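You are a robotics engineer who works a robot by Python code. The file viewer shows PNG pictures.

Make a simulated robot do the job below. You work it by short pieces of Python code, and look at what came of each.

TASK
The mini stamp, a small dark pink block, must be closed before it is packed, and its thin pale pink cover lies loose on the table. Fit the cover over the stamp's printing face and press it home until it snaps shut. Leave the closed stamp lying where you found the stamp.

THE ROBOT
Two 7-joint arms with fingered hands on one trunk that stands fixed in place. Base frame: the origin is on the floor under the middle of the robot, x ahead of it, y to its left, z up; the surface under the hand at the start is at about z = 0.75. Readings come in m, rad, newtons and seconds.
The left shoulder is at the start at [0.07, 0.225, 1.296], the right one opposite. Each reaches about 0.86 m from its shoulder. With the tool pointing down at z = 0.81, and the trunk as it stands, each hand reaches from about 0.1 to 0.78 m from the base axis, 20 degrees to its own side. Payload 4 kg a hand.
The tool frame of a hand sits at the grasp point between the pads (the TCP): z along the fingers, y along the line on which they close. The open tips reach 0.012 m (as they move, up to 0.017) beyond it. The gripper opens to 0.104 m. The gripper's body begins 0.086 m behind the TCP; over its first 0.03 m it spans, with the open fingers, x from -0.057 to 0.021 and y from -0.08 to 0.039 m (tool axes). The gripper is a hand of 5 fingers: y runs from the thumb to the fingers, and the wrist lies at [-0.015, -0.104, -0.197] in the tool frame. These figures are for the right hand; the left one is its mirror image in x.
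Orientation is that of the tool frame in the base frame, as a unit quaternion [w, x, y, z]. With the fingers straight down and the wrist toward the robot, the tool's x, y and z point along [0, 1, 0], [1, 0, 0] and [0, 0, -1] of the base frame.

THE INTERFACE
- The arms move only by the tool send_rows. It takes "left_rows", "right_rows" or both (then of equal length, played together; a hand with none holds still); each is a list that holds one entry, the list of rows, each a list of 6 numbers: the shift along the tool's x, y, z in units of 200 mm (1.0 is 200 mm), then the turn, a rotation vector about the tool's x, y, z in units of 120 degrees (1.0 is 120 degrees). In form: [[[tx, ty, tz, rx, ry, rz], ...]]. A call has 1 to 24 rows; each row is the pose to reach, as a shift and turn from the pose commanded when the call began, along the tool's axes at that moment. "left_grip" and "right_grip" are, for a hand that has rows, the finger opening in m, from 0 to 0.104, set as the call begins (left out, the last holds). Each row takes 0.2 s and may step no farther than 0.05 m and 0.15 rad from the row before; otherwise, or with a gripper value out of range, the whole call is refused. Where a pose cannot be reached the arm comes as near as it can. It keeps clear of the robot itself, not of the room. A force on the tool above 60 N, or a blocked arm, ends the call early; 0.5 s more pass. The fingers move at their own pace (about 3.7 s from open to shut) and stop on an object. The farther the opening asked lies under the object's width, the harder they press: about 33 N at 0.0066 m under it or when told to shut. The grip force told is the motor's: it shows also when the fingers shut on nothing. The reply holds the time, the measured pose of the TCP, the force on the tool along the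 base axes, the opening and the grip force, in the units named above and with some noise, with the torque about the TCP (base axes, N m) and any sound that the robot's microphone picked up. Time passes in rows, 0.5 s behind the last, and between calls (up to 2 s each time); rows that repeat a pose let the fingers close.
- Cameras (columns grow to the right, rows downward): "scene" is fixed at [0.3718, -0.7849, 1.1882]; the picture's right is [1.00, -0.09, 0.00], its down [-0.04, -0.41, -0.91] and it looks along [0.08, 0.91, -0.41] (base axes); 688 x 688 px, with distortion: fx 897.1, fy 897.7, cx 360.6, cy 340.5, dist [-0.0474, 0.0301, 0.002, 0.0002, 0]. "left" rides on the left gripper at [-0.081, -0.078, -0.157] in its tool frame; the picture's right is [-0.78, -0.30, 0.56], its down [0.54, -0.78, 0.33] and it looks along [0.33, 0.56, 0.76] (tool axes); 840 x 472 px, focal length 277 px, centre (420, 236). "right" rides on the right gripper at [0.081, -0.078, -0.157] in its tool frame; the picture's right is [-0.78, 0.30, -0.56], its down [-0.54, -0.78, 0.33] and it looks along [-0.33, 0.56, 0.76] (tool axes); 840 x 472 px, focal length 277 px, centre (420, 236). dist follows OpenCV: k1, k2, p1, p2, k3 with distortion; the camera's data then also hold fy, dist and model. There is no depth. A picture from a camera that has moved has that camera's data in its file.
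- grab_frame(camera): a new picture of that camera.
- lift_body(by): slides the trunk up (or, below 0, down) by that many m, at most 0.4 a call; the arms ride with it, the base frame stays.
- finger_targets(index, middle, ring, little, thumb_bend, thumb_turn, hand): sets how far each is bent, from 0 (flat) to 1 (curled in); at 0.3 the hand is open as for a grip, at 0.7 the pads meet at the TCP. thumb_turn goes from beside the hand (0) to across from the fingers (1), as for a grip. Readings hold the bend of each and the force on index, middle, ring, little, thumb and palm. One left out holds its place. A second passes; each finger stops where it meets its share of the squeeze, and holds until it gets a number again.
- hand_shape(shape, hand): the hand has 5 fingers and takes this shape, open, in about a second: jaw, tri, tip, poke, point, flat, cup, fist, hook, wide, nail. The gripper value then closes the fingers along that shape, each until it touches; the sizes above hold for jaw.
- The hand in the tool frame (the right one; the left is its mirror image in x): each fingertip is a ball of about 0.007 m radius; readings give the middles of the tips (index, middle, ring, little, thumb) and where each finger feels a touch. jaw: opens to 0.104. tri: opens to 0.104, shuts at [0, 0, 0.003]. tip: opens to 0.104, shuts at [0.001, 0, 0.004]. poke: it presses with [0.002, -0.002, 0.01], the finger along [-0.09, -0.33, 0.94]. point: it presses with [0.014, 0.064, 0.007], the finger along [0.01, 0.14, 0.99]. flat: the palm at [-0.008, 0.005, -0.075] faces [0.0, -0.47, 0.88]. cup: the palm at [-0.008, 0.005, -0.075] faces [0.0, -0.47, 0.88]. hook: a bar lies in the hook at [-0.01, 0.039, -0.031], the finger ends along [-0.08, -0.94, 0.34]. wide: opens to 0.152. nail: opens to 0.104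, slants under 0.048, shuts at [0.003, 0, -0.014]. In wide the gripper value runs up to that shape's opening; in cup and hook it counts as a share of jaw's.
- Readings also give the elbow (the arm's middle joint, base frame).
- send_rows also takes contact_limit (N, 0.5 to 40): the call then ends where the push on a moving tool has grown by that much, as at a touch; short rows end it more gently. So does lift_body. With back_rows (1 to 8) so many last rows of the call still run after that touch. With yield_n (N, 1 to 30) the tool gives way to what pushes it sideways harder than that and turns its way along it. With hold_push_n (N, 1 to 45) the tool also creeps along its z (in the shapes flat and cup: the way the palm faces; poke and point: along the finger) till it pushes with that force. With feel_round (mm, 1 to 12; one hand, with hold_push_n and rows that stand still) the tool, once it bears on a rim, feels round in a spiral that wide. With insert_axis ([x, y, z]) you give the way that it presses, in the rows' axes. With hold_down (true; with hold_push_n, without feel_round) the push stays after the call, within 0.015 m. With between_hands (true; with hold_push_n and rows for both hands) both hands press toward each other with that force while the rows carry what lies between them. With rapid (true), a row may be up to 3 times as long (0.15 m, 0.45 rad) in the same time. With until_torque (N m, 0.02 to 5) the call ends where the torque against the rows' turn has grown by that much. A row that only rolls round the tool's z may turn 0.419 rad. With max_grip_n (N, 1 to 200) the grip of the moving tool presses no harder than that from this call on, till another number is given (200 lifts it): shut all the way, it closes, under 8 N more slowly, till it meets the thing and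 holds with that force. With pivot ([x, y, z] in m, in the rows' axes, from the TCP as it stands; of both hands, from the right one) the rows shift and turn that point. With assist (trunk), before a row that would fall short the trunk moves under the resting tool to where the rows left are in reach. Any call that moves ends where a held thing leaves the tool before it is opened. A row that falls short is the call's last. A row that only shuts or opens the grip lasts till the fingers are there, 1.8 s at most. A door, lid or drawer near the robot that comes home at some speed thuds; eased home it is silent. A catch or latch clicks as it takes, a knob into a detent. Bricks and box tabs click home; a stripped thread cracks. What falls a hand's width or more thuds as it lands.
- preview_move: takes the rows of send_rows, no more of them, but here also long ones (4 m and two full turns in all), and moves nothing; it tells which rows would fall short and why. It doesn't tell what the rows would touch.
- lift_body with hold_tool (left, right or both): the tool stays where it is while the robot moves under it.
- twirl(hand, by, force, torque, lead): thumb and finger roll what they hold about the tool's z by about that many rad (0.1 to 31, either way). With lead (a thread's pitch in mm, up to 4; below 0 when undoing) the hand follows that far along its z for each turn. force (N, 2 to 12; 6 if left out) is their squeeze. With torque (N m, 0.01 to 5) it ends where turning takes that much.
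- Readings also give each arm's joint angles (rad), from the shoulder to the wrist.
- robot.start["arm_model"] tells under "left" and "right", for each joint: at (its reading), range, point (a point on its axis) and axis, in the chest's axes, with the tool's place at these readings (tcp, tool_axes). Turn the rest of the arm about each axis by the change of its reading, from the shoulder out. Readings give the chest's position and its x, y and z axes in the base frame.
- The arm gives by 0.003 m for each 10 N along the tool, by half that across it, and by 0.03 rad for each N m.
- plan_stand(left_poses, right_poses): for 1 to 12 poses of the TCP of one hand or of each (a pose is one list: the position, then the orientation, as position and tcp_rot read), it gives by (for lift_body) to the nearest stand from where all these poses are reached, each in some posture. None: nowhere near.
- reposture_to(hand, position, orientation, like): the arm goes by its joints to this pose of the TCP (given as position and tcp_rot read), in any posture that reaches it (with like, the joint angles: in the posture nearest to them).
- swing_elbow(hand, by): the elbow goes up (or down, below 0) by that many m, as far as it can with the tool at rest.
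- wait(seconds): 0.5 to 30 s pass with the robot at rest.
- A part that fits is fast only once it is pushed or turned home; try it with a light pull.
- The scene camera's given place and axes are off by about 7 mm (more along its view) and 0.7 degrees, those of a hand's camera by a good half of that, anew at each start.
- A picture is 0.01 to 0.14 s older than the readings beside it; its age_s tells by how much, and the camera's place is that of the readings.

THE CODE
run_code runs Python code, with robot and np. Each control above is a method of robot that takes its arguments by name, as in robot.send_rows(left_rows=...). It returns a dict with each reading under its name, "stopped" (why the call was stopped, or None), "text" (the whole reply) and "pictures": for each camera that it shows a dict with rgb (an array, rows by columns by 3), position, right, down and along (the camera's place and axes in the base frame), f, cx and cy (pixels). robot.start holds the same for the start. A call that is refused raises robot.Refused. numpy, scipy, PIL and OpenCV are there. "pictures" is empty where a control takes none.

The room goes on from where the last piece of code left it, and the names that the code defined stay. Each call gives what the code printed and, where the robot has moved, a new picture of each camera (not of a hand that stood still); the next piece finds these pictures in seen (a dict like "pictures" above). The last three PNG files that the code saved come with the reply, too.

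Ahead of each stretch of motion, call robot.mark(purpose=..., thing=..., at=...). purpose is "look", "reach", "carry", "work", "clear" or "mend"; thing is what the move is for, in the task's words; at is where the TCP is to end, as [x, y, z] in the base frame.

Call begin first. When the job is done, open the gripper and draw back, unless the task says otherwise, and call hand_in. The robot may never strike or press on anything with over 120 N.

Request:
begin()

```text
The code runs in /workdir/runs/start0.
clock: 0.0
left_position: [0.626, 0.0144, 1.0128]
left_tcp_rot: [0.0, 0.706, 0.708, -0.001]
left_ft_force: [-0.5, -0.2, -0.1]
left_ft_torque: [0.01, 0.05, 0.01]
left_gripper_width: 0.1036
left_gripper_force: 0.1
left_shape: jaw
left_bend: [0.3, 0.3, 0.3, 0.3, 0.3, 0.97]
left_finger forces: [0.1, 0.0, 0.0, 0.0, 0.0, 0.0]
left_fingertips: [[-0.0059, 0.0577, 0.0026], [0.0105, 0.0591, 0.004], [0.0284, 0.0599, 0.0004], [0.0424, 0.0566, -0.0188], [-0.0003, -0.0589, 0.0017]]
left_joint angles: [0.841, 0.08, -0.761, 1.485, 0.192, -1.574, 0.745]
left_elbow: [0.3257, 0.2392, 1.0846]
right_position: [0.2953, -0.3269, 0.918]
right_tcp_rot: [0.0, 0.706, 0.708, 0.0]
right_ft_force: [0.2, 0.1, -0.6]
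right_ft_torque: [0.03, -0.01, -0.02]
right_gripper_width: 0.1037
right_gripper_force: 0.1
right_shape: jaw
right_bend: [0.3, 0.3, 0.3, 0.3, 0.3, 0.97]
right_finger forces: [0.0, 0.0, 0.0, 0.1, 0.0, 0.0]
right_fingertips: [[0.0062, 0.0585, 0.0028], [-0.0117, 0.0589, 0.004], [-0.0281, 0.0591, -0.0014], [-0.0437, 0.0572, -0.0192], [-0.0006, -0.0591, 0.0022]]
right_joint angles: [-1.054, 1.107, 0.302, 2.482, 0.246, -0.867, 0.958]
right_elbow: [-0.0416, -0.5221, 1.2108]
trunk travel left (down, up): [-0.791, 0.149]
chest position: [-0.0008, -0.0001, 1.2956]
chest axes: [[1.0, 0.0002, -0.0001], [-0.0002, 1.0, 0.0002], [0.0001, -0.0002, 1.0]]
at 0 s; pictures: scene, right, left
```

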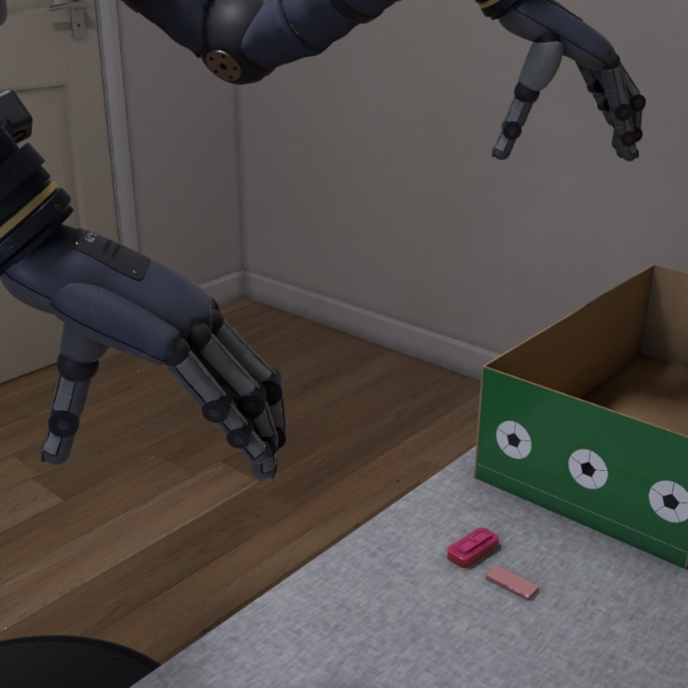

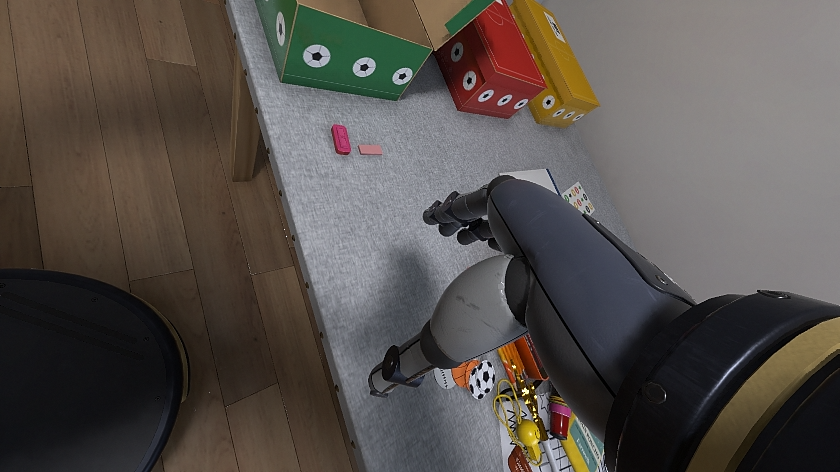

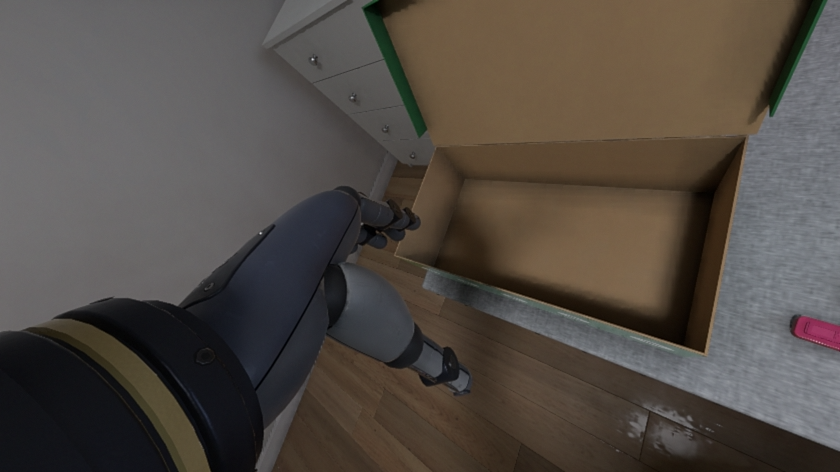

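```python
from PIL import Image
import cv2, os
S=robot.start
print(S.keys())
for k,p in S['pictures'].items():
    print(k,{a:(b if a!='rgb' else b.shape) for a,b in p.items()})
def crop(p,box,s,name):
    im=Image.fromarray(p['rgb']).crop(box)
    im=im.resize((im.width*s,im.height*s),Image.BICUBIC); im.save(name)
P=S['pictures']
crop(P['scene'],(430,510,560,615),8,'a.png')
crop(P['right'],(315,110,400,170),12,'b.png')
crop(P['left'],(770,295,840,365),12,'c.png')
print(S['arm_model'])
```

```text
dict_keys(['stopped', 'text', 'clock', 'left_position', 'left_tcp_rot', 'left_ft_force', 'left_ft_torque', 'left_gripper_width', 'left_gripper_force', 'left_shape', 'left_bend', 'left_finger forces', 'left_fingertips', 'left_joint angles', 'left_elbow', 'right_position', 'right_tcp_rot', 'right_ft_force', 'right_ft_torque', 'right_gripper_width', 'right_gripper_force', 'right_shape', 'right_bend', 'right_finger forces', 'right_fingertips', 'right_joint angles', 'right_elbow', 'trunk travel left (down, up)', 'chest position', 'chest axes', 'pictures', 'arm_model'])
scene {'position': array([ 0.3718, -0.7849,  1.1882]), 'right': array([ 0.9962, -0.0876,  0.    ]), 'down': array([-0.0361, -0.4103, -0.9112]), 'along': array([ 0.0798,  0.9077, -0.4119]), 'f': 897.1, 'cx': 360.6, 'cy': 340.5, 'fy': 897.7, 'dist': array([-0.0474,  0.0301,  0.002 ,  0.0002,  0.    ]), 'model': 'radial', 'age_s': 0.067, 'rgb': (688, 688, 3)}
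right {'position': array([ 0.2162, -0.2457,  1.0756]), 'right': array([ 0.2964, -0.775 ,  0.5581]), 'down': array([-0.7757, -0.5363, -0.3327]), 'along': array([ 0.5571, -0.3344, -0.7602]), 'f': 276.6, 'cx': 420.0, 'cy': 236.0, 'age_s': 0.049, 'rgb': (472, 840, 3)}
left {'position': array([ 0.5465, -0.0663,  1.1717]), 'right': array([-0.2959, -0.7771, -0.5555]), 'down': array([-0.7778,  0.5336, -0.3322]), 'along': array([ 0.5545,  0.3337, -0.7623]), 'f': 276.6, 'cx': 420.0, 'cy': 236.0, 'age_s': 0.052, 'rgb': (472, 840, 3)}
{'left': {'at': [0.8409, 0.08011, -0.76061, 1.48528, 0.19129, -1.57376, 0.74508], 'range': [[-1.15192, 2.96706], [-0.40143, 2.56563], [-2.56563, 2.56563], [0.03491, 2.51327], [-2.86234, 2.86234], [-2.00713, 2.00713], [-3.00197, 3.00197]], 'point': [[0.0698, 0.1552, 0.0001], [0.0698, 0.2252, 0.0], [0.1434, 0.2331, -0.0658], [0.3255, 0.2378, -0.2092], [0.3975, 0.1734, -0.1792], [0.5209, 0.0305, -0.0855], [0.554, 0.0305, -0.1294]], 'axis': [[0.0, -1.0, 0.0002], [0.6667, 0.0001, 0.7453], [-0.7429, -0.0799, 0.6646], [-0.4164, -0.7222, -0.5523], [-0.5857, 0.6777, -0.4447], [-0.541, -0.7353, -0.4082], [-0.6018, -0.0006, 0.7986]], 'slides': [False, False, False, False, False, False, False], 'tcp': [0.6254, 0.0156, -0.2827], 'tool_axes': [[-0.0008, 1.0, 0.0001], [1.0, 0.0008, 0.0], [0.0, 0.0001, -1.0]]}, 'right': {'at': [-1.05366, 1.10654, 0.30177, 2.48133, 0.24574, -0.86656, 0.95731], 'range': [[-1.15192, 2.96706], [-0.40143, 2.56563], [-2.56563, 2.56563], [0.03491, 2.51327], [-2.86234, 2.86234], [-2.00713, 2.00713], [-3.00197, 3.00197]], 'point': [[0.0698, -0.1548, 0.0001], [0.0698, -0.2248, 0.0001], [0.0313, -0.3133, -0.0218], [-0.0445, -0.5225, -0.0869], [0.0351, -0.4737, -0.1258], [0.1908, -0.342, -0.1792], [0.2239, -0.342, -0.2232]], 'axis': [[0.0, -1.0,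 0.0002], [-0.4945, 0.0001, 0.8692], [-0.3892, -0.8942, -0.2212], [0.5952, -0.4274, 0.6805], [0.7386, 0.6246, -0.2536], [0.6543, -0.5736, 0.4928], [0.6019, 0.0005, -0.7986]], 'slides': [False, False, False, False, False, False, False], 'tcp': [0.2952, -0.327, -0.3765], 'tool_axes': [[-0.0024, 1.0, -0.0011], [1.0, 0.0024, 0.0001], [0.0001, -0.0011, -1.0]]}}
at 0 s; pictures: a.png, b.png, c.png
```

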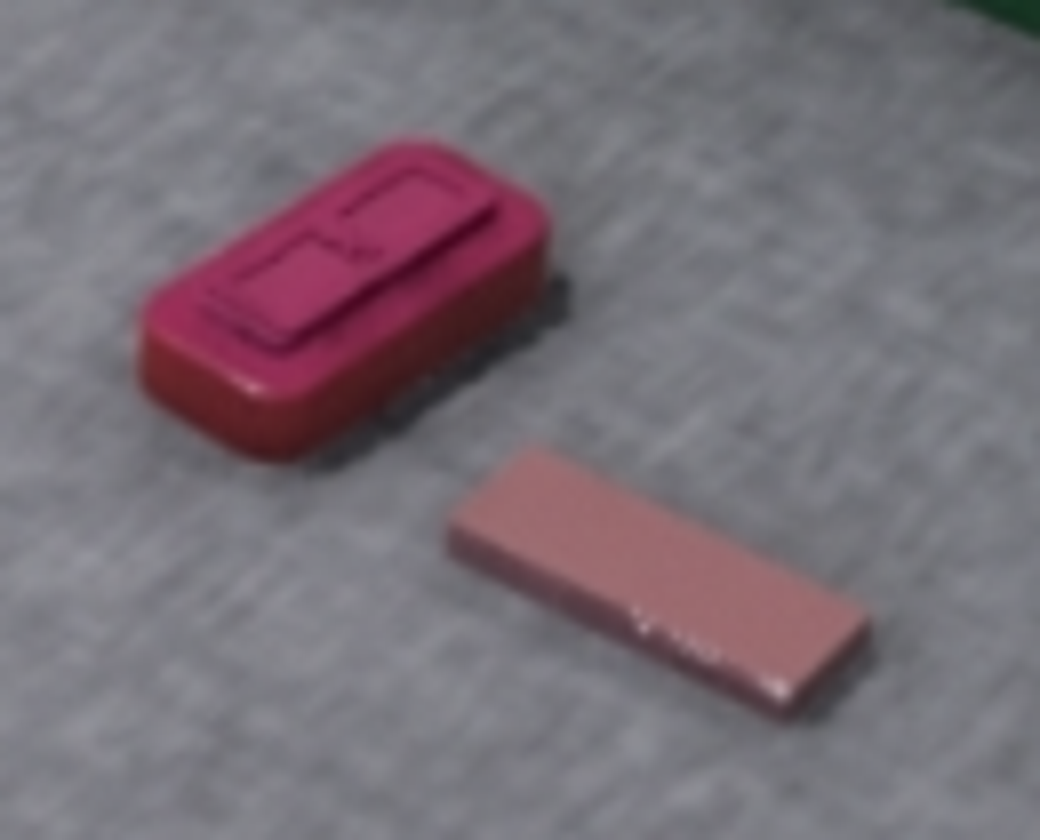

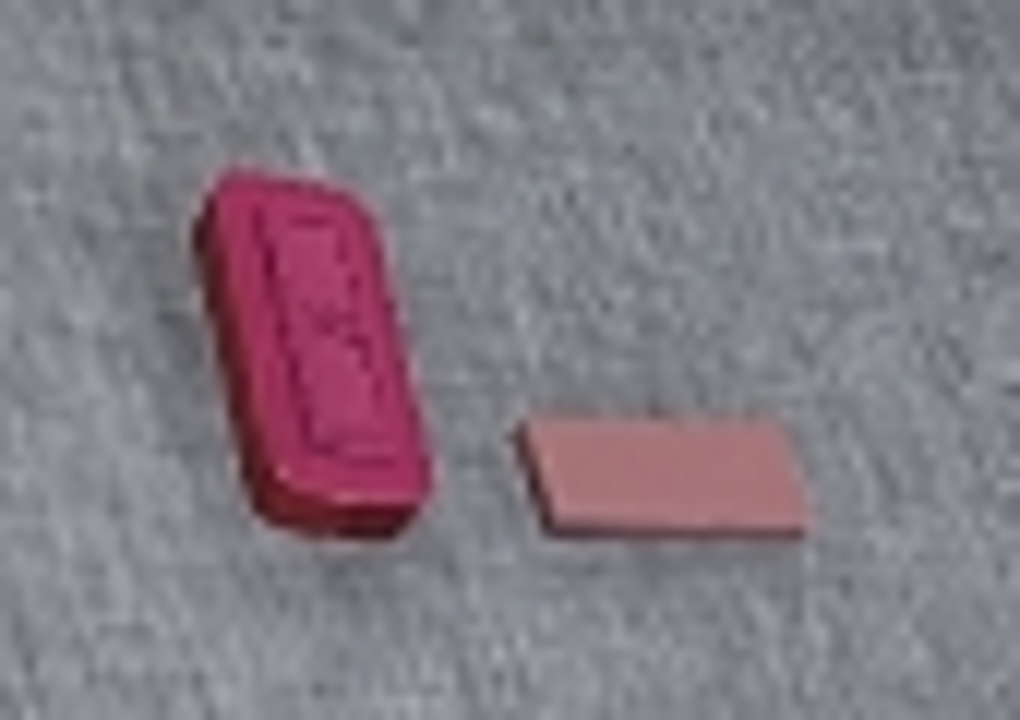

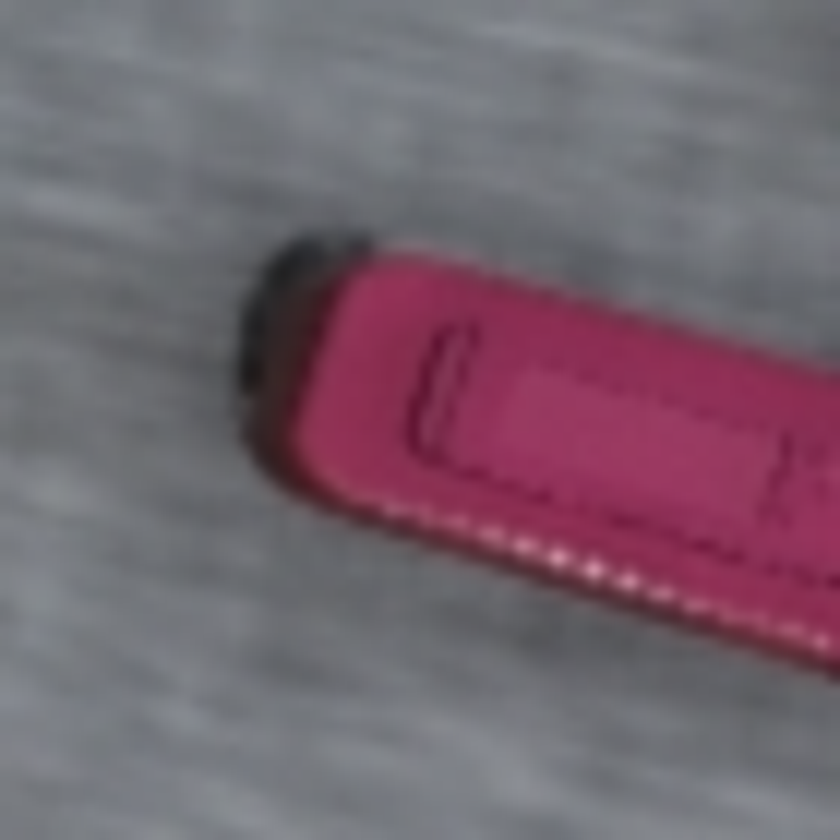

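```python
from scipy.spatial.transform import Rotation as Rot
from scipy.optimize import least_squares
def ray(p,uv):
    K=np.array([[p['f'],0,p['cx']],[0,p.get('fy',p['f']),p['cy']],[0,0,1]])
    d=np.array(p.get('dist',np.zeros(5)),float)
    x,y=cv2.undistortPoints(np.array([[uv]],float),K,d)[0,0]
    v=x*p['right']+y*p['down']+p['along']; return v/np.linalg.norm(v)
def proj(p,X):
    X=np.atleast_2d(X)-p['position']
    R=np.array([p['right'],p['down'],p['along']])
    K=np.array([[p['f'],0,p['cx']],[0,p.get('fy',p['f']),p['cy']],[0,0,1]])
    d=np.array(p.get('dist',np.zeros(5)),float)
    return cv2.projectPoints((X@R.T).reshape(-1,1,3),np.zeros(3),np.zeros(3),K,d)[0].reshape(-1,2)
def onz(p,uv,z):
    v=ray(p,uv); return p['position']+v*(z-p['position'][2])/v[2]
def tri(obs):
    A=np.zeros((3,3));b=np.zeros(3)
    for p,uv in obs:
        v=ray(p,uv);M=np.eye(3)-np.outer(v,v);A+=M;b+=M@p['position']
    X=np.linalg.solve(A,b)
    return X,[np.linalg.norm(np.cross(X-p['position'],ray(p,uv))) for p,uv in obs]
def avg(cam,n=8):
    fr=[]
    for i in range(n):
        r=robot.grab_frame(camera=cam); p=r['pictures'][cam]; fr.append(p)
    q=dict(fr[-1]); q['rgb']=np.mean([f['rgb'].astype(float) for f in fr],0).round().astype(np.uint8)
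    for k in ['position','right','down','along']: q[k]=np.mean([f[k] for f in fr],0)
    return q,r
A0={}
for c in ['scene','right','left']:
    A0[c],r=avg(c,6)
print(r['clock'] if 'clock' in r else r.keys())
crop(A0['scene'],(440,520,550,605),10,'a.png')
crop(A0['right'],(325,118,390,162),16,'b.png')
Image.fromarray(A0['right']['rgb']).resize((1680,944),Image.BICUBIC).save('c.png')
```

```text
dict_keys(['stopped', 'text', 'taken', 'pictures'])
at 0 s; pictures: a.png, b.png, c.png
```

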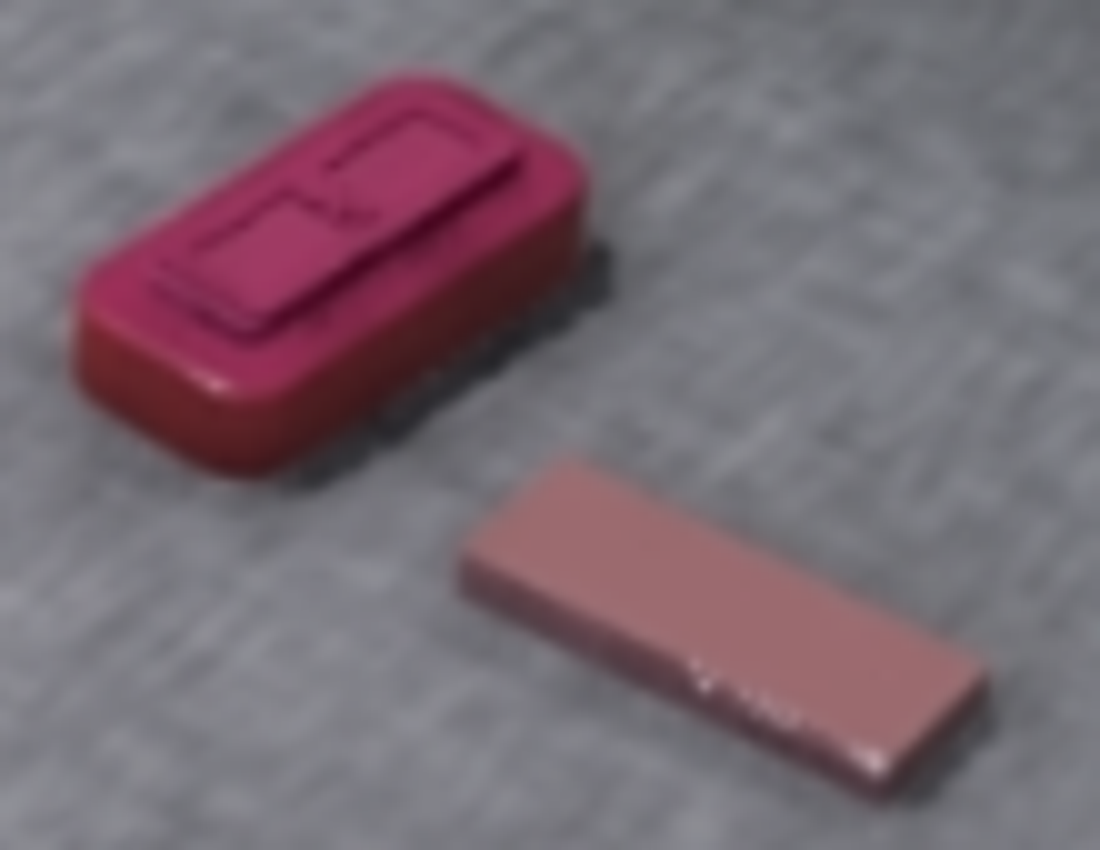

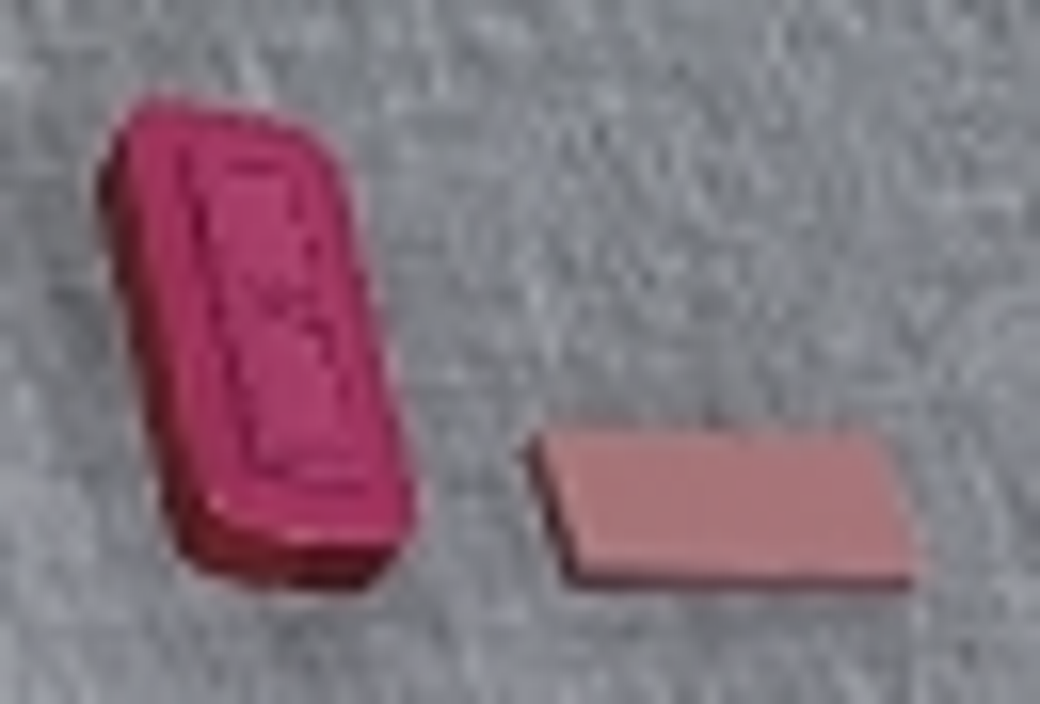

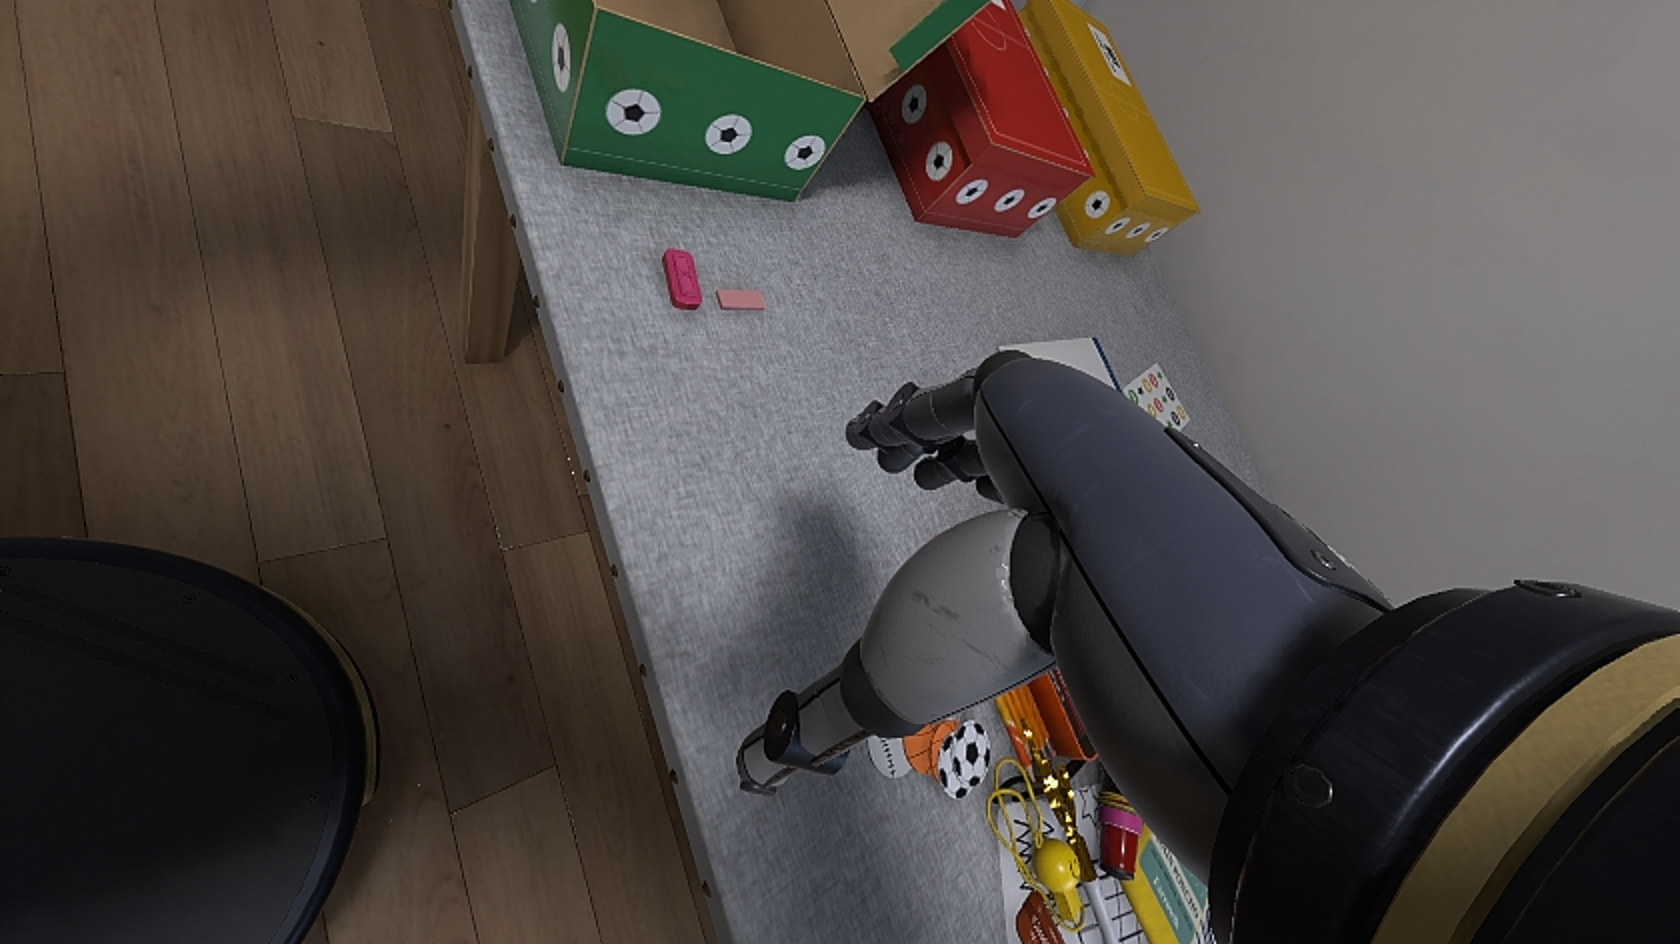

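```python
sc=lambda x,y:(440+x/10,520+y/10)
rc=lambda x,y:(325+x/16,118+y/16)
lc=lambda x,y:(770+x/12,295+y/12)
np.set_printoptions(precision=4,suppress=True,linewidth=150)
cov=[((460,552),(577,570)),((570,452),(538,430)),((992,670),(875,432)),((878,770),(925,570))]
C=[]
for s,r in cov:
    X,e=tri([(A0['scene'],sc(*s)),(A0['right'],rc(*r))]);print(X,np.round(e,4));C.append(X)
C=np.array(C);print(C.mean(0),[np.linalg.norm(C[i]-C[(i+1)%4]) for i in range(4)])
for z in (0.75,0.754):
  for cam,f,i in (('scene',sc,0),('right',rc,1)):
    Q=np.array([onz(A0[cam],f(*c[i]),z) for c in cov]); d=Q[2]+Q[3]-Q[0]-Q[1]
    print(z,cam,Q.mean(0),np.round([np.linalg.norm(Q[i]-Q[(i+1)%4]) for i in range(4)],4),np.degrees(np.arctan2(d[1],d[0])))
# raised face
st=[((160,268),(262,462)),((425,95),(195,145)),((525,145),(295,155)),((255,322),(370,475))]
T=[]
for s,r in st:
    X,e=tri([(A0['scene'],sc(*s)),(A0['right'],rc(*r))]);print(X,np.round(e,4));T.append(X)
T=np.array(T);print(T.mean(0),[np.linalg.norm(T[i]-T[(i+1)%4]) for i in range(4)])
d=T[1]+T[2]-T[0]-T[3];print(np.degrees(np.arctan2(d[1],d[0])))
print(tri([(A0['scene'],sc(425,95)),(A0['right'],rc(195,145)),(A0['left'],lc(428,460))]))
print(tri([(A0['scene'],sc(525,145)),(A0['right'],rc(295,155)),(A0['left'],lc(462,325))]))
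# box corner
print('box',tri([(A0['scene'],(476,478)),(A0['right'],(281,82))]),tri([(A0['scene'],(484,367)),(A0['right'],(298,4)),(A0['left'],(707,354))]))
print(onz(A0['right'],(398,100),0.75))
```

```text
[ 0.5158 -0.2506  0.7495] [0.0027 0.0027]
[ 0.5264 -0.2407  0.7503] [0.0027 0.0027]
[ 0.5531 -0.2669  0.75  ] [0.0038 0.0038]
[ 0.5415 -0.2779  0.7507] [0.0037 0.0037]
[ 0.5342 -0.259   0.7501] [np.float64(0.01456978865759859), np.float64(0.03738398528060418), np.float64(0.015976733893887114), np.float64(0.037498995091191555)]
0.75 scene [ 0.5313 -0.2625  0.75  ] [0.0154 0.0376 0.0151 0.0368] -47.19532253081918
0.75 right [ 0.5386 -0.258   0.75  ] [0.0152 0.0383 0.0157 0.0393] -43.33002989437298
0.754 scene [ 0.5299 -0.2673  0.754 ] [0.0152 0.0373 0.0149 0.0365] -47.19532253081933
0.754 right [ 0.5347 -0.2578  0.754 ] [0.015  0.0378 0.0156 0.0388] -43.330029894373084
[ 0.4973 -0.2236  0.7564] [0.0025 0.0025]
[ 0.5227 -0.2033  0.7566] [0.0027 0.0027]
[ 0.5293 -0.2102  0.7565] [0.0028 0.0028]
[ 0.5033 -0.2314  0.7569] [0.0025 0.0025]
[ 0.5132 -0.2171  0.7566] [np.float64(0.03247690417704336), np.float64(0.009617816401328382), np.float64(0.03356179452169635), np.float64(0.009851369530795781)]
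38.93464469406386
(array([ 0.5179, -0.2057,  0.7606]), [np.float64(0.004297368147013309), np.float64(0.004208983594611275), np.float64(0.0041081758940569035)])
(array([ 0.5245, -0.2131,  0.7608]), [np.float64(0.004214720416566138), np.float64(0.004477448417351961), np.float64(0.0038260456100465113)])
box (array([ 0.5371, -0.1108,  0.7449]), [np.float64(0.0029061888776372126), np.float64(0.002906188877637215)]) (array([ 0.5317, -0.1159,  0.8601]), [np.float64(0.004782638506269889), np.float64(0.004828402581869732), np.float64(0.0035375412852411458)])
[ 0.6809 -0.2503  0.75  ]
at 0 s; pictures: none, as the robot has not moved
```

```python
def Rdown(yaw):
    a=np.radians(yaw); y=np.array([np.cos(a),np.sin(a),0]); z=np.array([0,0,-1.]); return np.c_[np.cross(y,z),y,z]
def q2R(q): return Rot.from_quat([q[1],q[2],q[3],q[0]]).as_matrix()
def R2q(R):
    q=Rot.from_matrix(R).as_quat(); return [q[3],q[0],q[1],q[2]]
def row(p0,R0,p,R):
    return [float(v) for v in np.r_[R0.T@(np.array(p)-p0)/0.2, Rot.from_matrix(R0.T@R).as_rotvec()/np.radians(120)]]
cp=np.array(S['right_position']); cR=q2R(S['right_tcp_rot'])
for ys in ([45,45,0,-50,-50],[45,45,90,130,130]):
    ps=[[0.535,-0.259,0.81],[0.535,-0.259,0.745],[0.525,-0.24,0.78],[0.513,-0.217,0.78],[0.513,-0.217,0.755]]
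    r=robot.preview_move(right_rows=[[row(cp,cR,p,Rdown(y)) for p,y in zip(ps,ys)]])
    print(r['text'])
```

```text
every row is in reach
right fingertips at the last pose, as now bent (base frame): [[0.555, -0.258, 0.753], [0.543, -0.27, 0.752], [0.529, -0.281, 0.756], [0.517, -0.289, 0.775], [0.475, -0.172, 0.754]]
every row is in reach
right fingertips at the last pose, as now bent (base frame): [[0.471, -0.177, 0.753], [0.484, -0.165, 0.752], [0.497, -0.154, 0.756], [0.509, -0.146, 0.775], [0.551, -0.263, 0.754]]
at 0 s; pictures: scene
```

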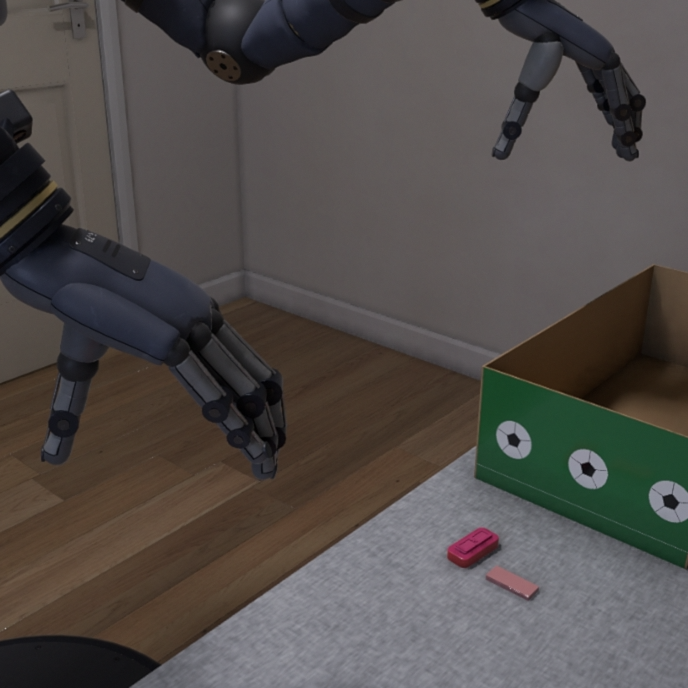

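```python
LOG=[]
def show(r):
    LOG.append(r)
    print('stopped:',r['stopped'])
    for k in r:
        if k.startswith('right_') or k in('clock','sound'): print(k,r[k])
    extra=[l for l in r['text'].split('\n') if not l.startswith(('left_','right_','chest','trunk','clock'))]
    print(extra)
def sm(t): return t*t*(3-2*t)
def path(p0,R0,p1,R1,n,via=None):
    out=[];rv=Rot.from_matrix(R0.T@R1).as_rotvec();p0=np.array(p0);p1=np.array(p1)
    for i in range(1,n+1):
        s=sm(i/n)
        p=p0+(p1-p0)*s if via is None else (1-s)**2*p0+2*s*(1-s)*np.array(via)+s*s*p1
        out.append((p,R0@Rot.from_rotvec(rv*s).as_matrix()))
    return out
def play(poses,**kw):
    global cp,cR
    r=robot.send_rows(right_rows=[[row(cp,cR,p,R) for p,R in poses]],**kw)
    if r['stopped'] or 'hold_push_n' in kw: cp=np.array(r['right_position']);cR=poses[-1][1]
    else: cp,cR=np.array(poses[-1][0]),poses[-1][1]
    return r
tgt=[0.536,-0.260,0.795]
robot.mark(purpose='reach',thing='cover',at=tgt)
r=robot.hand_shape(shape='nail',hand='right');show(r)
r=play(path(cp,cR,tgt,Rdown(45),15,via=[0.50,-0.27,0.89]),right_grip=0.026);show(r)
```

```text
stopped: None
clock 0.9
right_position [0.2951, -0.327, 0.918]
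right_tcp_rot [0.001, 0.706, 0.708, 0.0]
right_ft_force [-1.2, 0.3, 0.6]
right_ft_torque [0.02, -0.04, -0.01]
right_gripper_width 0.1031
right_gripper_force 0.1
right_shape nail
right_bend [0.31, 0.9, 0.92, 0.92, 0.3, 0.97]
right_finger forces [0.0, 0.1, 0.0, 0.1, 0.0, 0.1]
right_fingertips [[0.0009, 0.0584, 0.0027], [-0.0089, -0.003, -0.0427], [-0.0254, -0.0075, -0.0501], [-0.0363, -0.0092, -0.0556], [-0.0006, -0.0591, 0.0022]]
right_joint angles [-1.054, 1.107, 0.302, 2.482, 0.246, -0.867, 0.958]
right_elbow [-0.042, -0.5245, 1.2115]
[]
stopped: None
clock 4.2
right_position [0.5361, -0.2612, 0.7962]
right_tcp_rot [-0.002, 0.384, 0.923, -0.001]
right_ft_force [-0.1, 0.1, 0.1]
right_ft_torque [0.01, -0.01, 0.01]
right_gripper_width 0.0263
right_gripper_force 0.1
right_shape nail
right_bend [0.71, 0.93, 0.95, 0.96, 0.5, 1.0]
right_finger forces [0.1, 0.1, 0.0, 0.1, 0.1, 0.0]
right_fingertips [[0.0021, 0.0202, -0.015], [-0.0094, -0.0042, -0.0475], [-0.0249, -0.0075, -0.0555], [-0.0364, -0.0079, -0.0624], [0.0035, -0.0208, -0.0154]]
right_joint angles [0.447, 0.761, -0.759, 1.388, 1.225, -0.763, -0.579]
right_elbow [0.1914, -0.4407, 1.0779]
["right joints allow a turn about the tool's z of: [3.665, -1.745]"]
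at 4 s; pictures: scene, right
```

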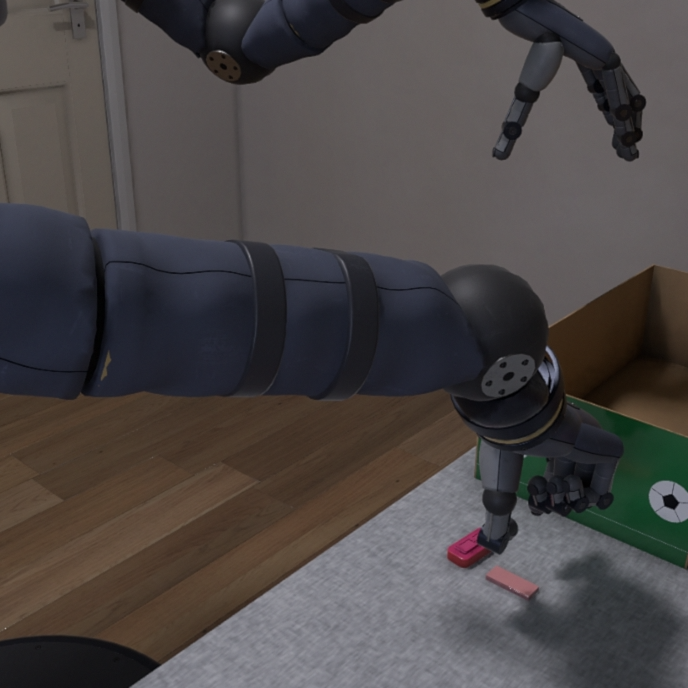

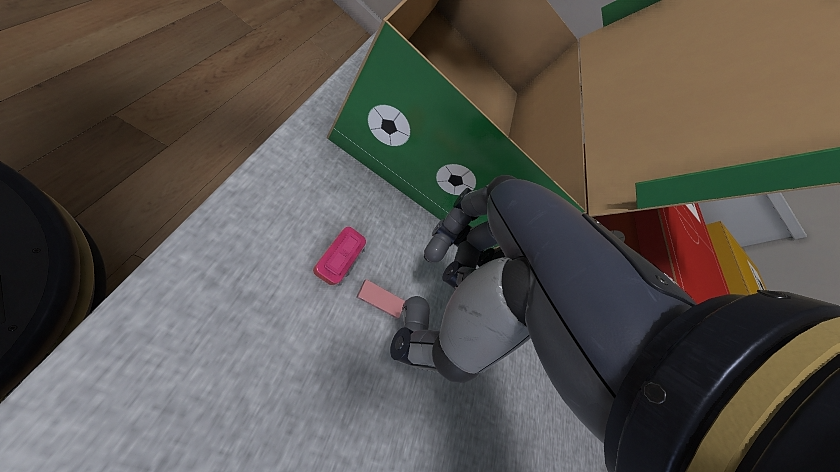

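```python
A1={}
for c in ['scene','right']:
    A1[c],rr=avg(c,6)
r1=r
print({a:b for a,b in A1['right'].items() if a!='rgb'})
print(rr['text'], rr['taken'])
crop(A1['right'],(305,215,465,335),7,'a.png')
crop(A1['right'],(305,220,375,290),14,'b.png')
crop(A1['scene'],(440,480,560,610),8,'c.png')
```

```text
{'position': array([ 0.4238, -0.2573,  0.9527]), 'right': array([ 0.7595, -0.3416,  0.5535]), 'down': array([-0.1739, -0.9266, -0.3332]), 'along': array([ 0.6267,  0.1568, -0.7633]), 'f': 276.6, 'cx': 420.0, 'cy': 236.0, 'age_s': 0.041}
taken
at 4 s; pictures: a.png, b.png, c.png
```

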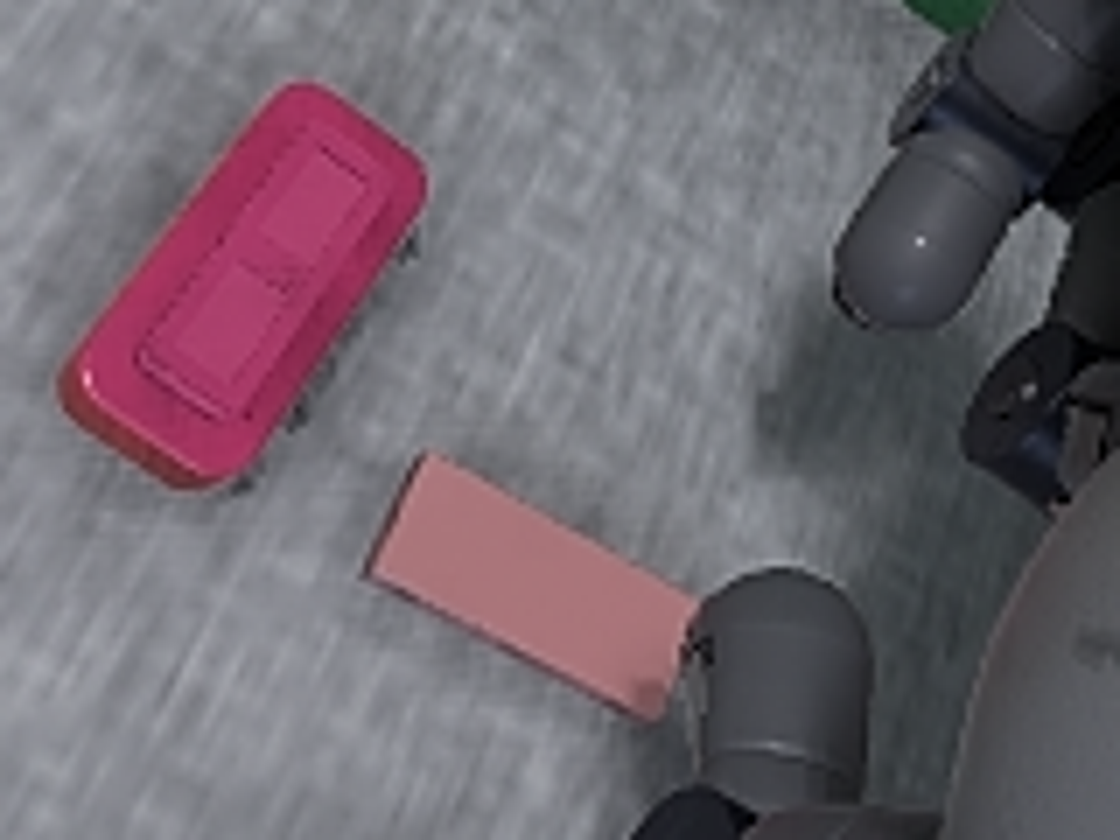

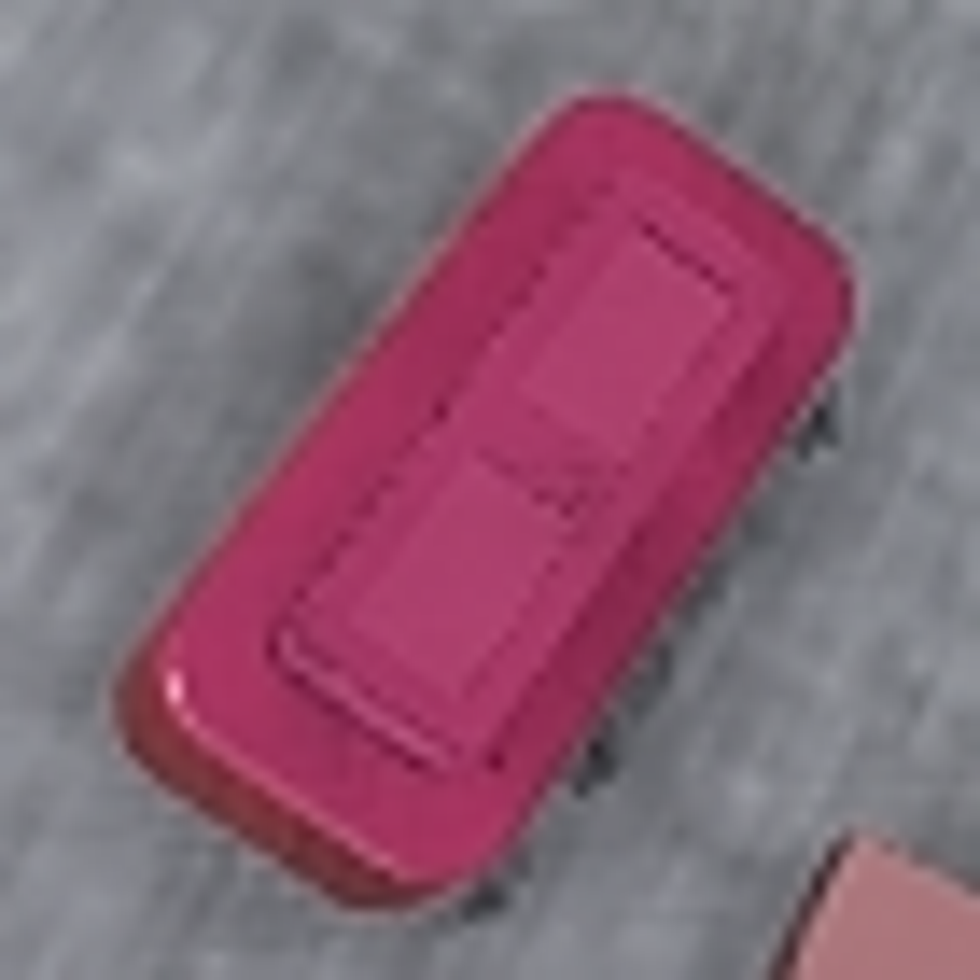

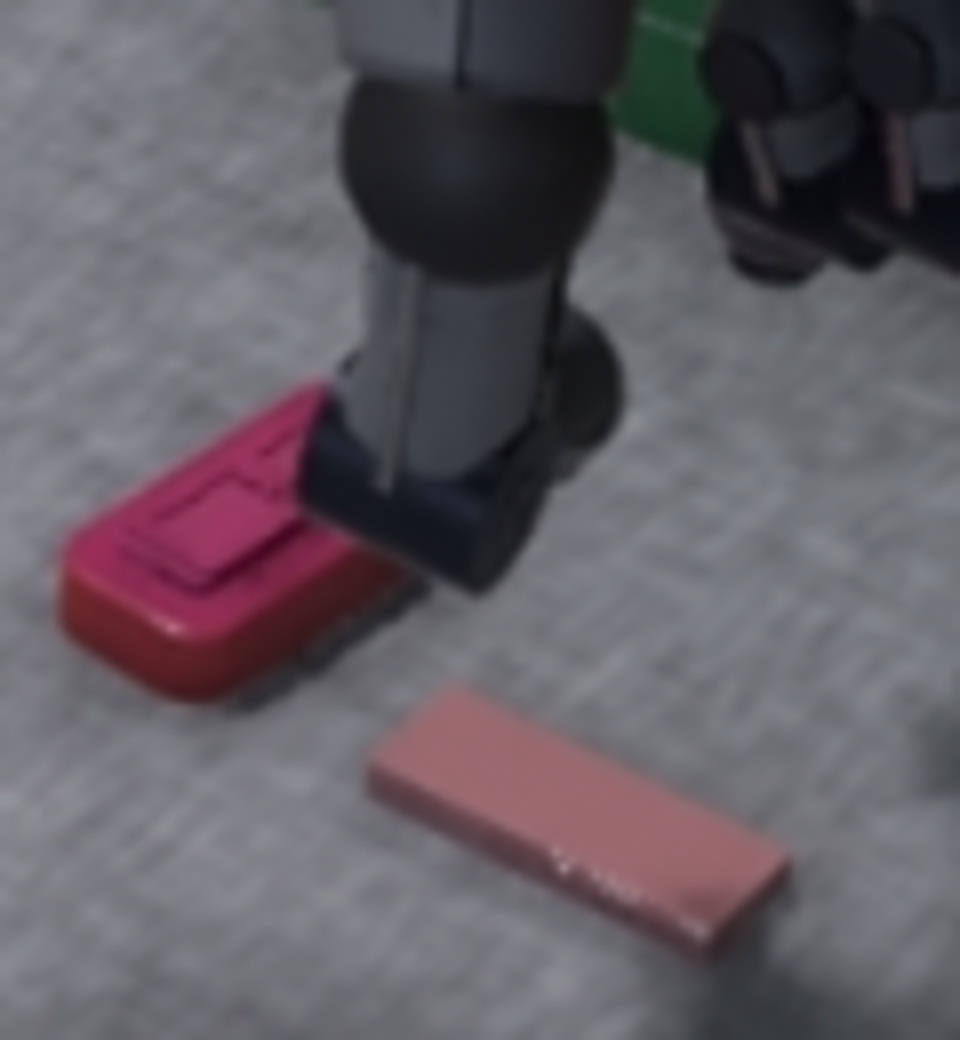

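```python
def rect(p,c,z,half,res,yaw=0,interp=cv2.INTER_CUBIC):
    hx,hy=(half,half) if np.isscalar(half) else half
    nx=int(round(2*hx/res));ny=int(round(2*hy/res))
    u=(np.arange(nx)+.5)*res-hx; v=hy-(np.arange(ny)+.5)*res
    U,V=np.meshgrid(u,v);a=np.radians(yaw)
    X=np.c_[(c[0]+U*np.cos(a)-V*np.sin(a)).ravel(),(c[1]+U*np.sin(a)+V*np.cos(a)).ravel(),np.full(U.size,z)]
    uv=fproj(p,X).reshape(ny,nx,2).astype(np.float32)-0.5
    return cv2.remap(p['rgb'],uv[...,0],uv[...,1],interp)
def fproj(p,X):
    Y=(np.atleast_2d(X)-p['position'])@np.array([p['right'],p['down'],p['along']]).T
    x=Y[:,0]/Y[:,2];y=Y[:,1]/Y[:,2]
    if 'dist' in p:
        k1,k2,p1,p2,k3=p['dist'];r2=x*x+y*y;k=1+k1*r2+k2*r2**2+k3*r2**3
        x,y=x*k+2*p1*x*y+p2*(r2+2*x*x),y*k+p1*(r2+2*y*y)+2*p2*x*y
    return np.c_[p['f']*x+p['cx'],p.get('fy',p['f'])*y+p['cy']]
ims=[rect(p,(0.50,-0.26),0.748,0.15,0.0005) for p in (A0['scene'],A0['right'],A1['right'],A0['left'])]
Image.fromarray(np.vstack([np.hstack(ims[:2]),np.hstack(ims[2:])])).save('a.png')
def tips(r):
    R=q2R(r['right_tcp_rot']);return np.array(r['right_position'])+np.array(r['right_fingertips'])@R.T
print(fproj(A1['right'],tips(r1)[[0,4]]), (305+905/7,215+262/7),(305+785/7,215+648/7))
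print(fproj(A0['right'],tips(S)[[0,4]]),fproj(A0['scene'],tips(S)))
f1=lambda x,y:(305+x/7,215+y/7)
c1=[(370,572),(430,450),None,(655,720)]
for (s,r_),q in zip(cov,c1):
    if q: print(tri([(A0['right'],rc(*r_)),(A1['right'],f1(*q))]))
```

```text
[[438.6522 257.1861]
 [419.4996 312.1158]] (434.2857142857143, 252.42857142857144) (417.1428571428571, 307.57142857142856)
[[431.4507 219.6425]
 [385.8966 377.0525]] [[261.9103 439.7269]
 [262.4212 457.3529]
 [262.0876 464.5724]
 [256.7184 451.8983]
 [ 57.9999 453.9963]]
(array([ 0.5063, -0.2504,  0.7633]), [np.float64(0.0009225775343446928), np.float64(0.0009225775343446927)])
(array([ 0.5164, -0.2407,  0.7641]), [np.float64(0.0007071162306989779), np.float64(0.0007071162306990425)])
(array([ 0.5296, -0.2756,  0.7674]), [np.float64(0.0003566971735426119), np.float64(0.00035669717354261426)])
at 4 s; pictures: a.png
```

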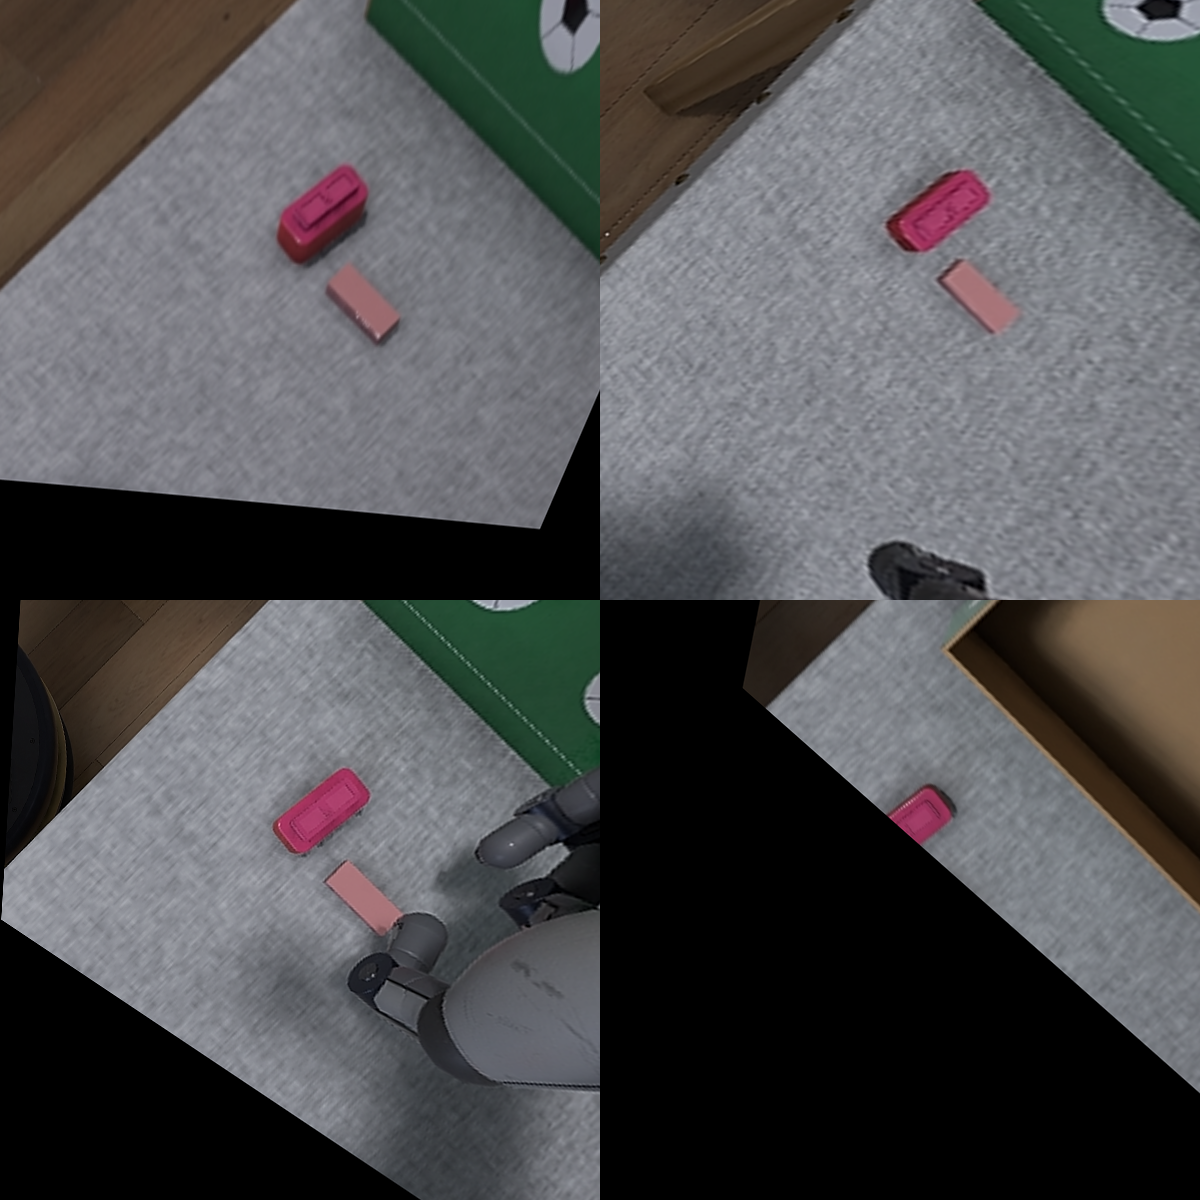

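```python
def tiles(items,half,s,name,ncol=4):
    ims=[]
    for p,(u,v) in items:
        u0,v0=int(round(u))-half,int(round(v))-half
        im=np.array(Image.fromarray(p['rgb']).crop((u0,v0,u0+2*half,v0+2*half)).resize((2*half*s,)*2,Image.BICUBIC))
        im=(255*(im/255.)**0.7).astype(np.uint8)
        cv2.drawMarker(im,(int((u-u0)*s),int((v-v0)*s)),(255,255,0),cv2.MARKER_CROSS,12,1)
        cv2.putText(im,f'{u:.1f},{v:.1f}',(3,14),0,0.5,(0,255,255),1)
        ims.append(im)
    while len(ims)%ncol: ims.append(np.zeros_like(ims[0]))
    Image.fromarray(np.vstack([np.hstack(ims[i:i+ncol]) for i in range(0,len(ims),ncol)])).save(name)
def blob(p,uv,h=9):
    u0,v0=int(uv[0])-h,int(uv[1])-h
    g=cv2.resize(p['rgb'][v0:v0+2*h,u0:u0+2*h].mean(2).astype(np.float32),None,fx=8,fy=8,interpolation=cv2.INTER_CUBIC)
    th=g[h*8,h*8]*0.65+0.35*np.percentile(g,90)
    m=cv2.morphologyEx((g<th).astype(np.uint8),cv2.MORPH_OPEN,cv2.getStructuringElement(cv2.MORPH_ELLIPSE,(15,15)))
    n,l,st_,ce=cv2.connectedComponentsWithStats(m);c=ce[l[h*8,h*8]]
    return (u0+(c[0]+.5)/8,v0+(c[1]+.5)/8)
V={'s':A0['scene'],'r0':A0['right'],'r1':A1['right'],'l':A0['left']}
F={'b1':{'s':blob(V['s'],(513,440)),'r0':blob(V['r0'],(316,56)),'r1':blob(V['r1'],(389,125),12)},
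   'b2':{'s':blob(V['s'],(587,469)),'r0':blob(V['r0'],(364,67)),'r1':blob(V['r1'],(455,180),11)},
   'b3':{'s':blob(V['s'],(670,502)),'r0':blob(V['r0'],(402,76),6)},
   'k1':{'s':(484,367),'r0':(298,4),'r1':(385,20),'l':(707,354)},
   'k2':{'s':(476,478),'r0':(281,82),'r1':(329,138)},
   'k3':{'r0':(432,49),'r1':(586,212),'l':(747,137)},
   'k4':{'s':(654,266),'l':(395,256)}}
it=[(V[v],uv) for f in F.values() for v,uv in f.items()]
tiles(it,12,10,'a.png',5)
tiles([(V['r0'],(428,215)),(V['r0'],(381,375)),(V['r1'],(434.3,252.4)),(V['r1'],(417.1,307.6)),(V['s'],(58,454)),(V['s'],(262,465))],20,10,'b.png',3)
RL=q2R(S['left_tcp_rot']);TL=np.array(S['left_position'])+np.array(S['left_fingertips'])@RL.T
tiles([(V['s'],tuple(fproj(V['s'],TL)[4])),(V['s'],tuple(fproj(V['s'],TL)[0])),(V['l'],tuple(fproj(V['l'],TL)[4])),(V['l'],tuple(fproj(V['l'],TL)[0]))],20,10,'c.png',2)
```

```text
at 4 s; pictures: a.png, b.png, c.png
```

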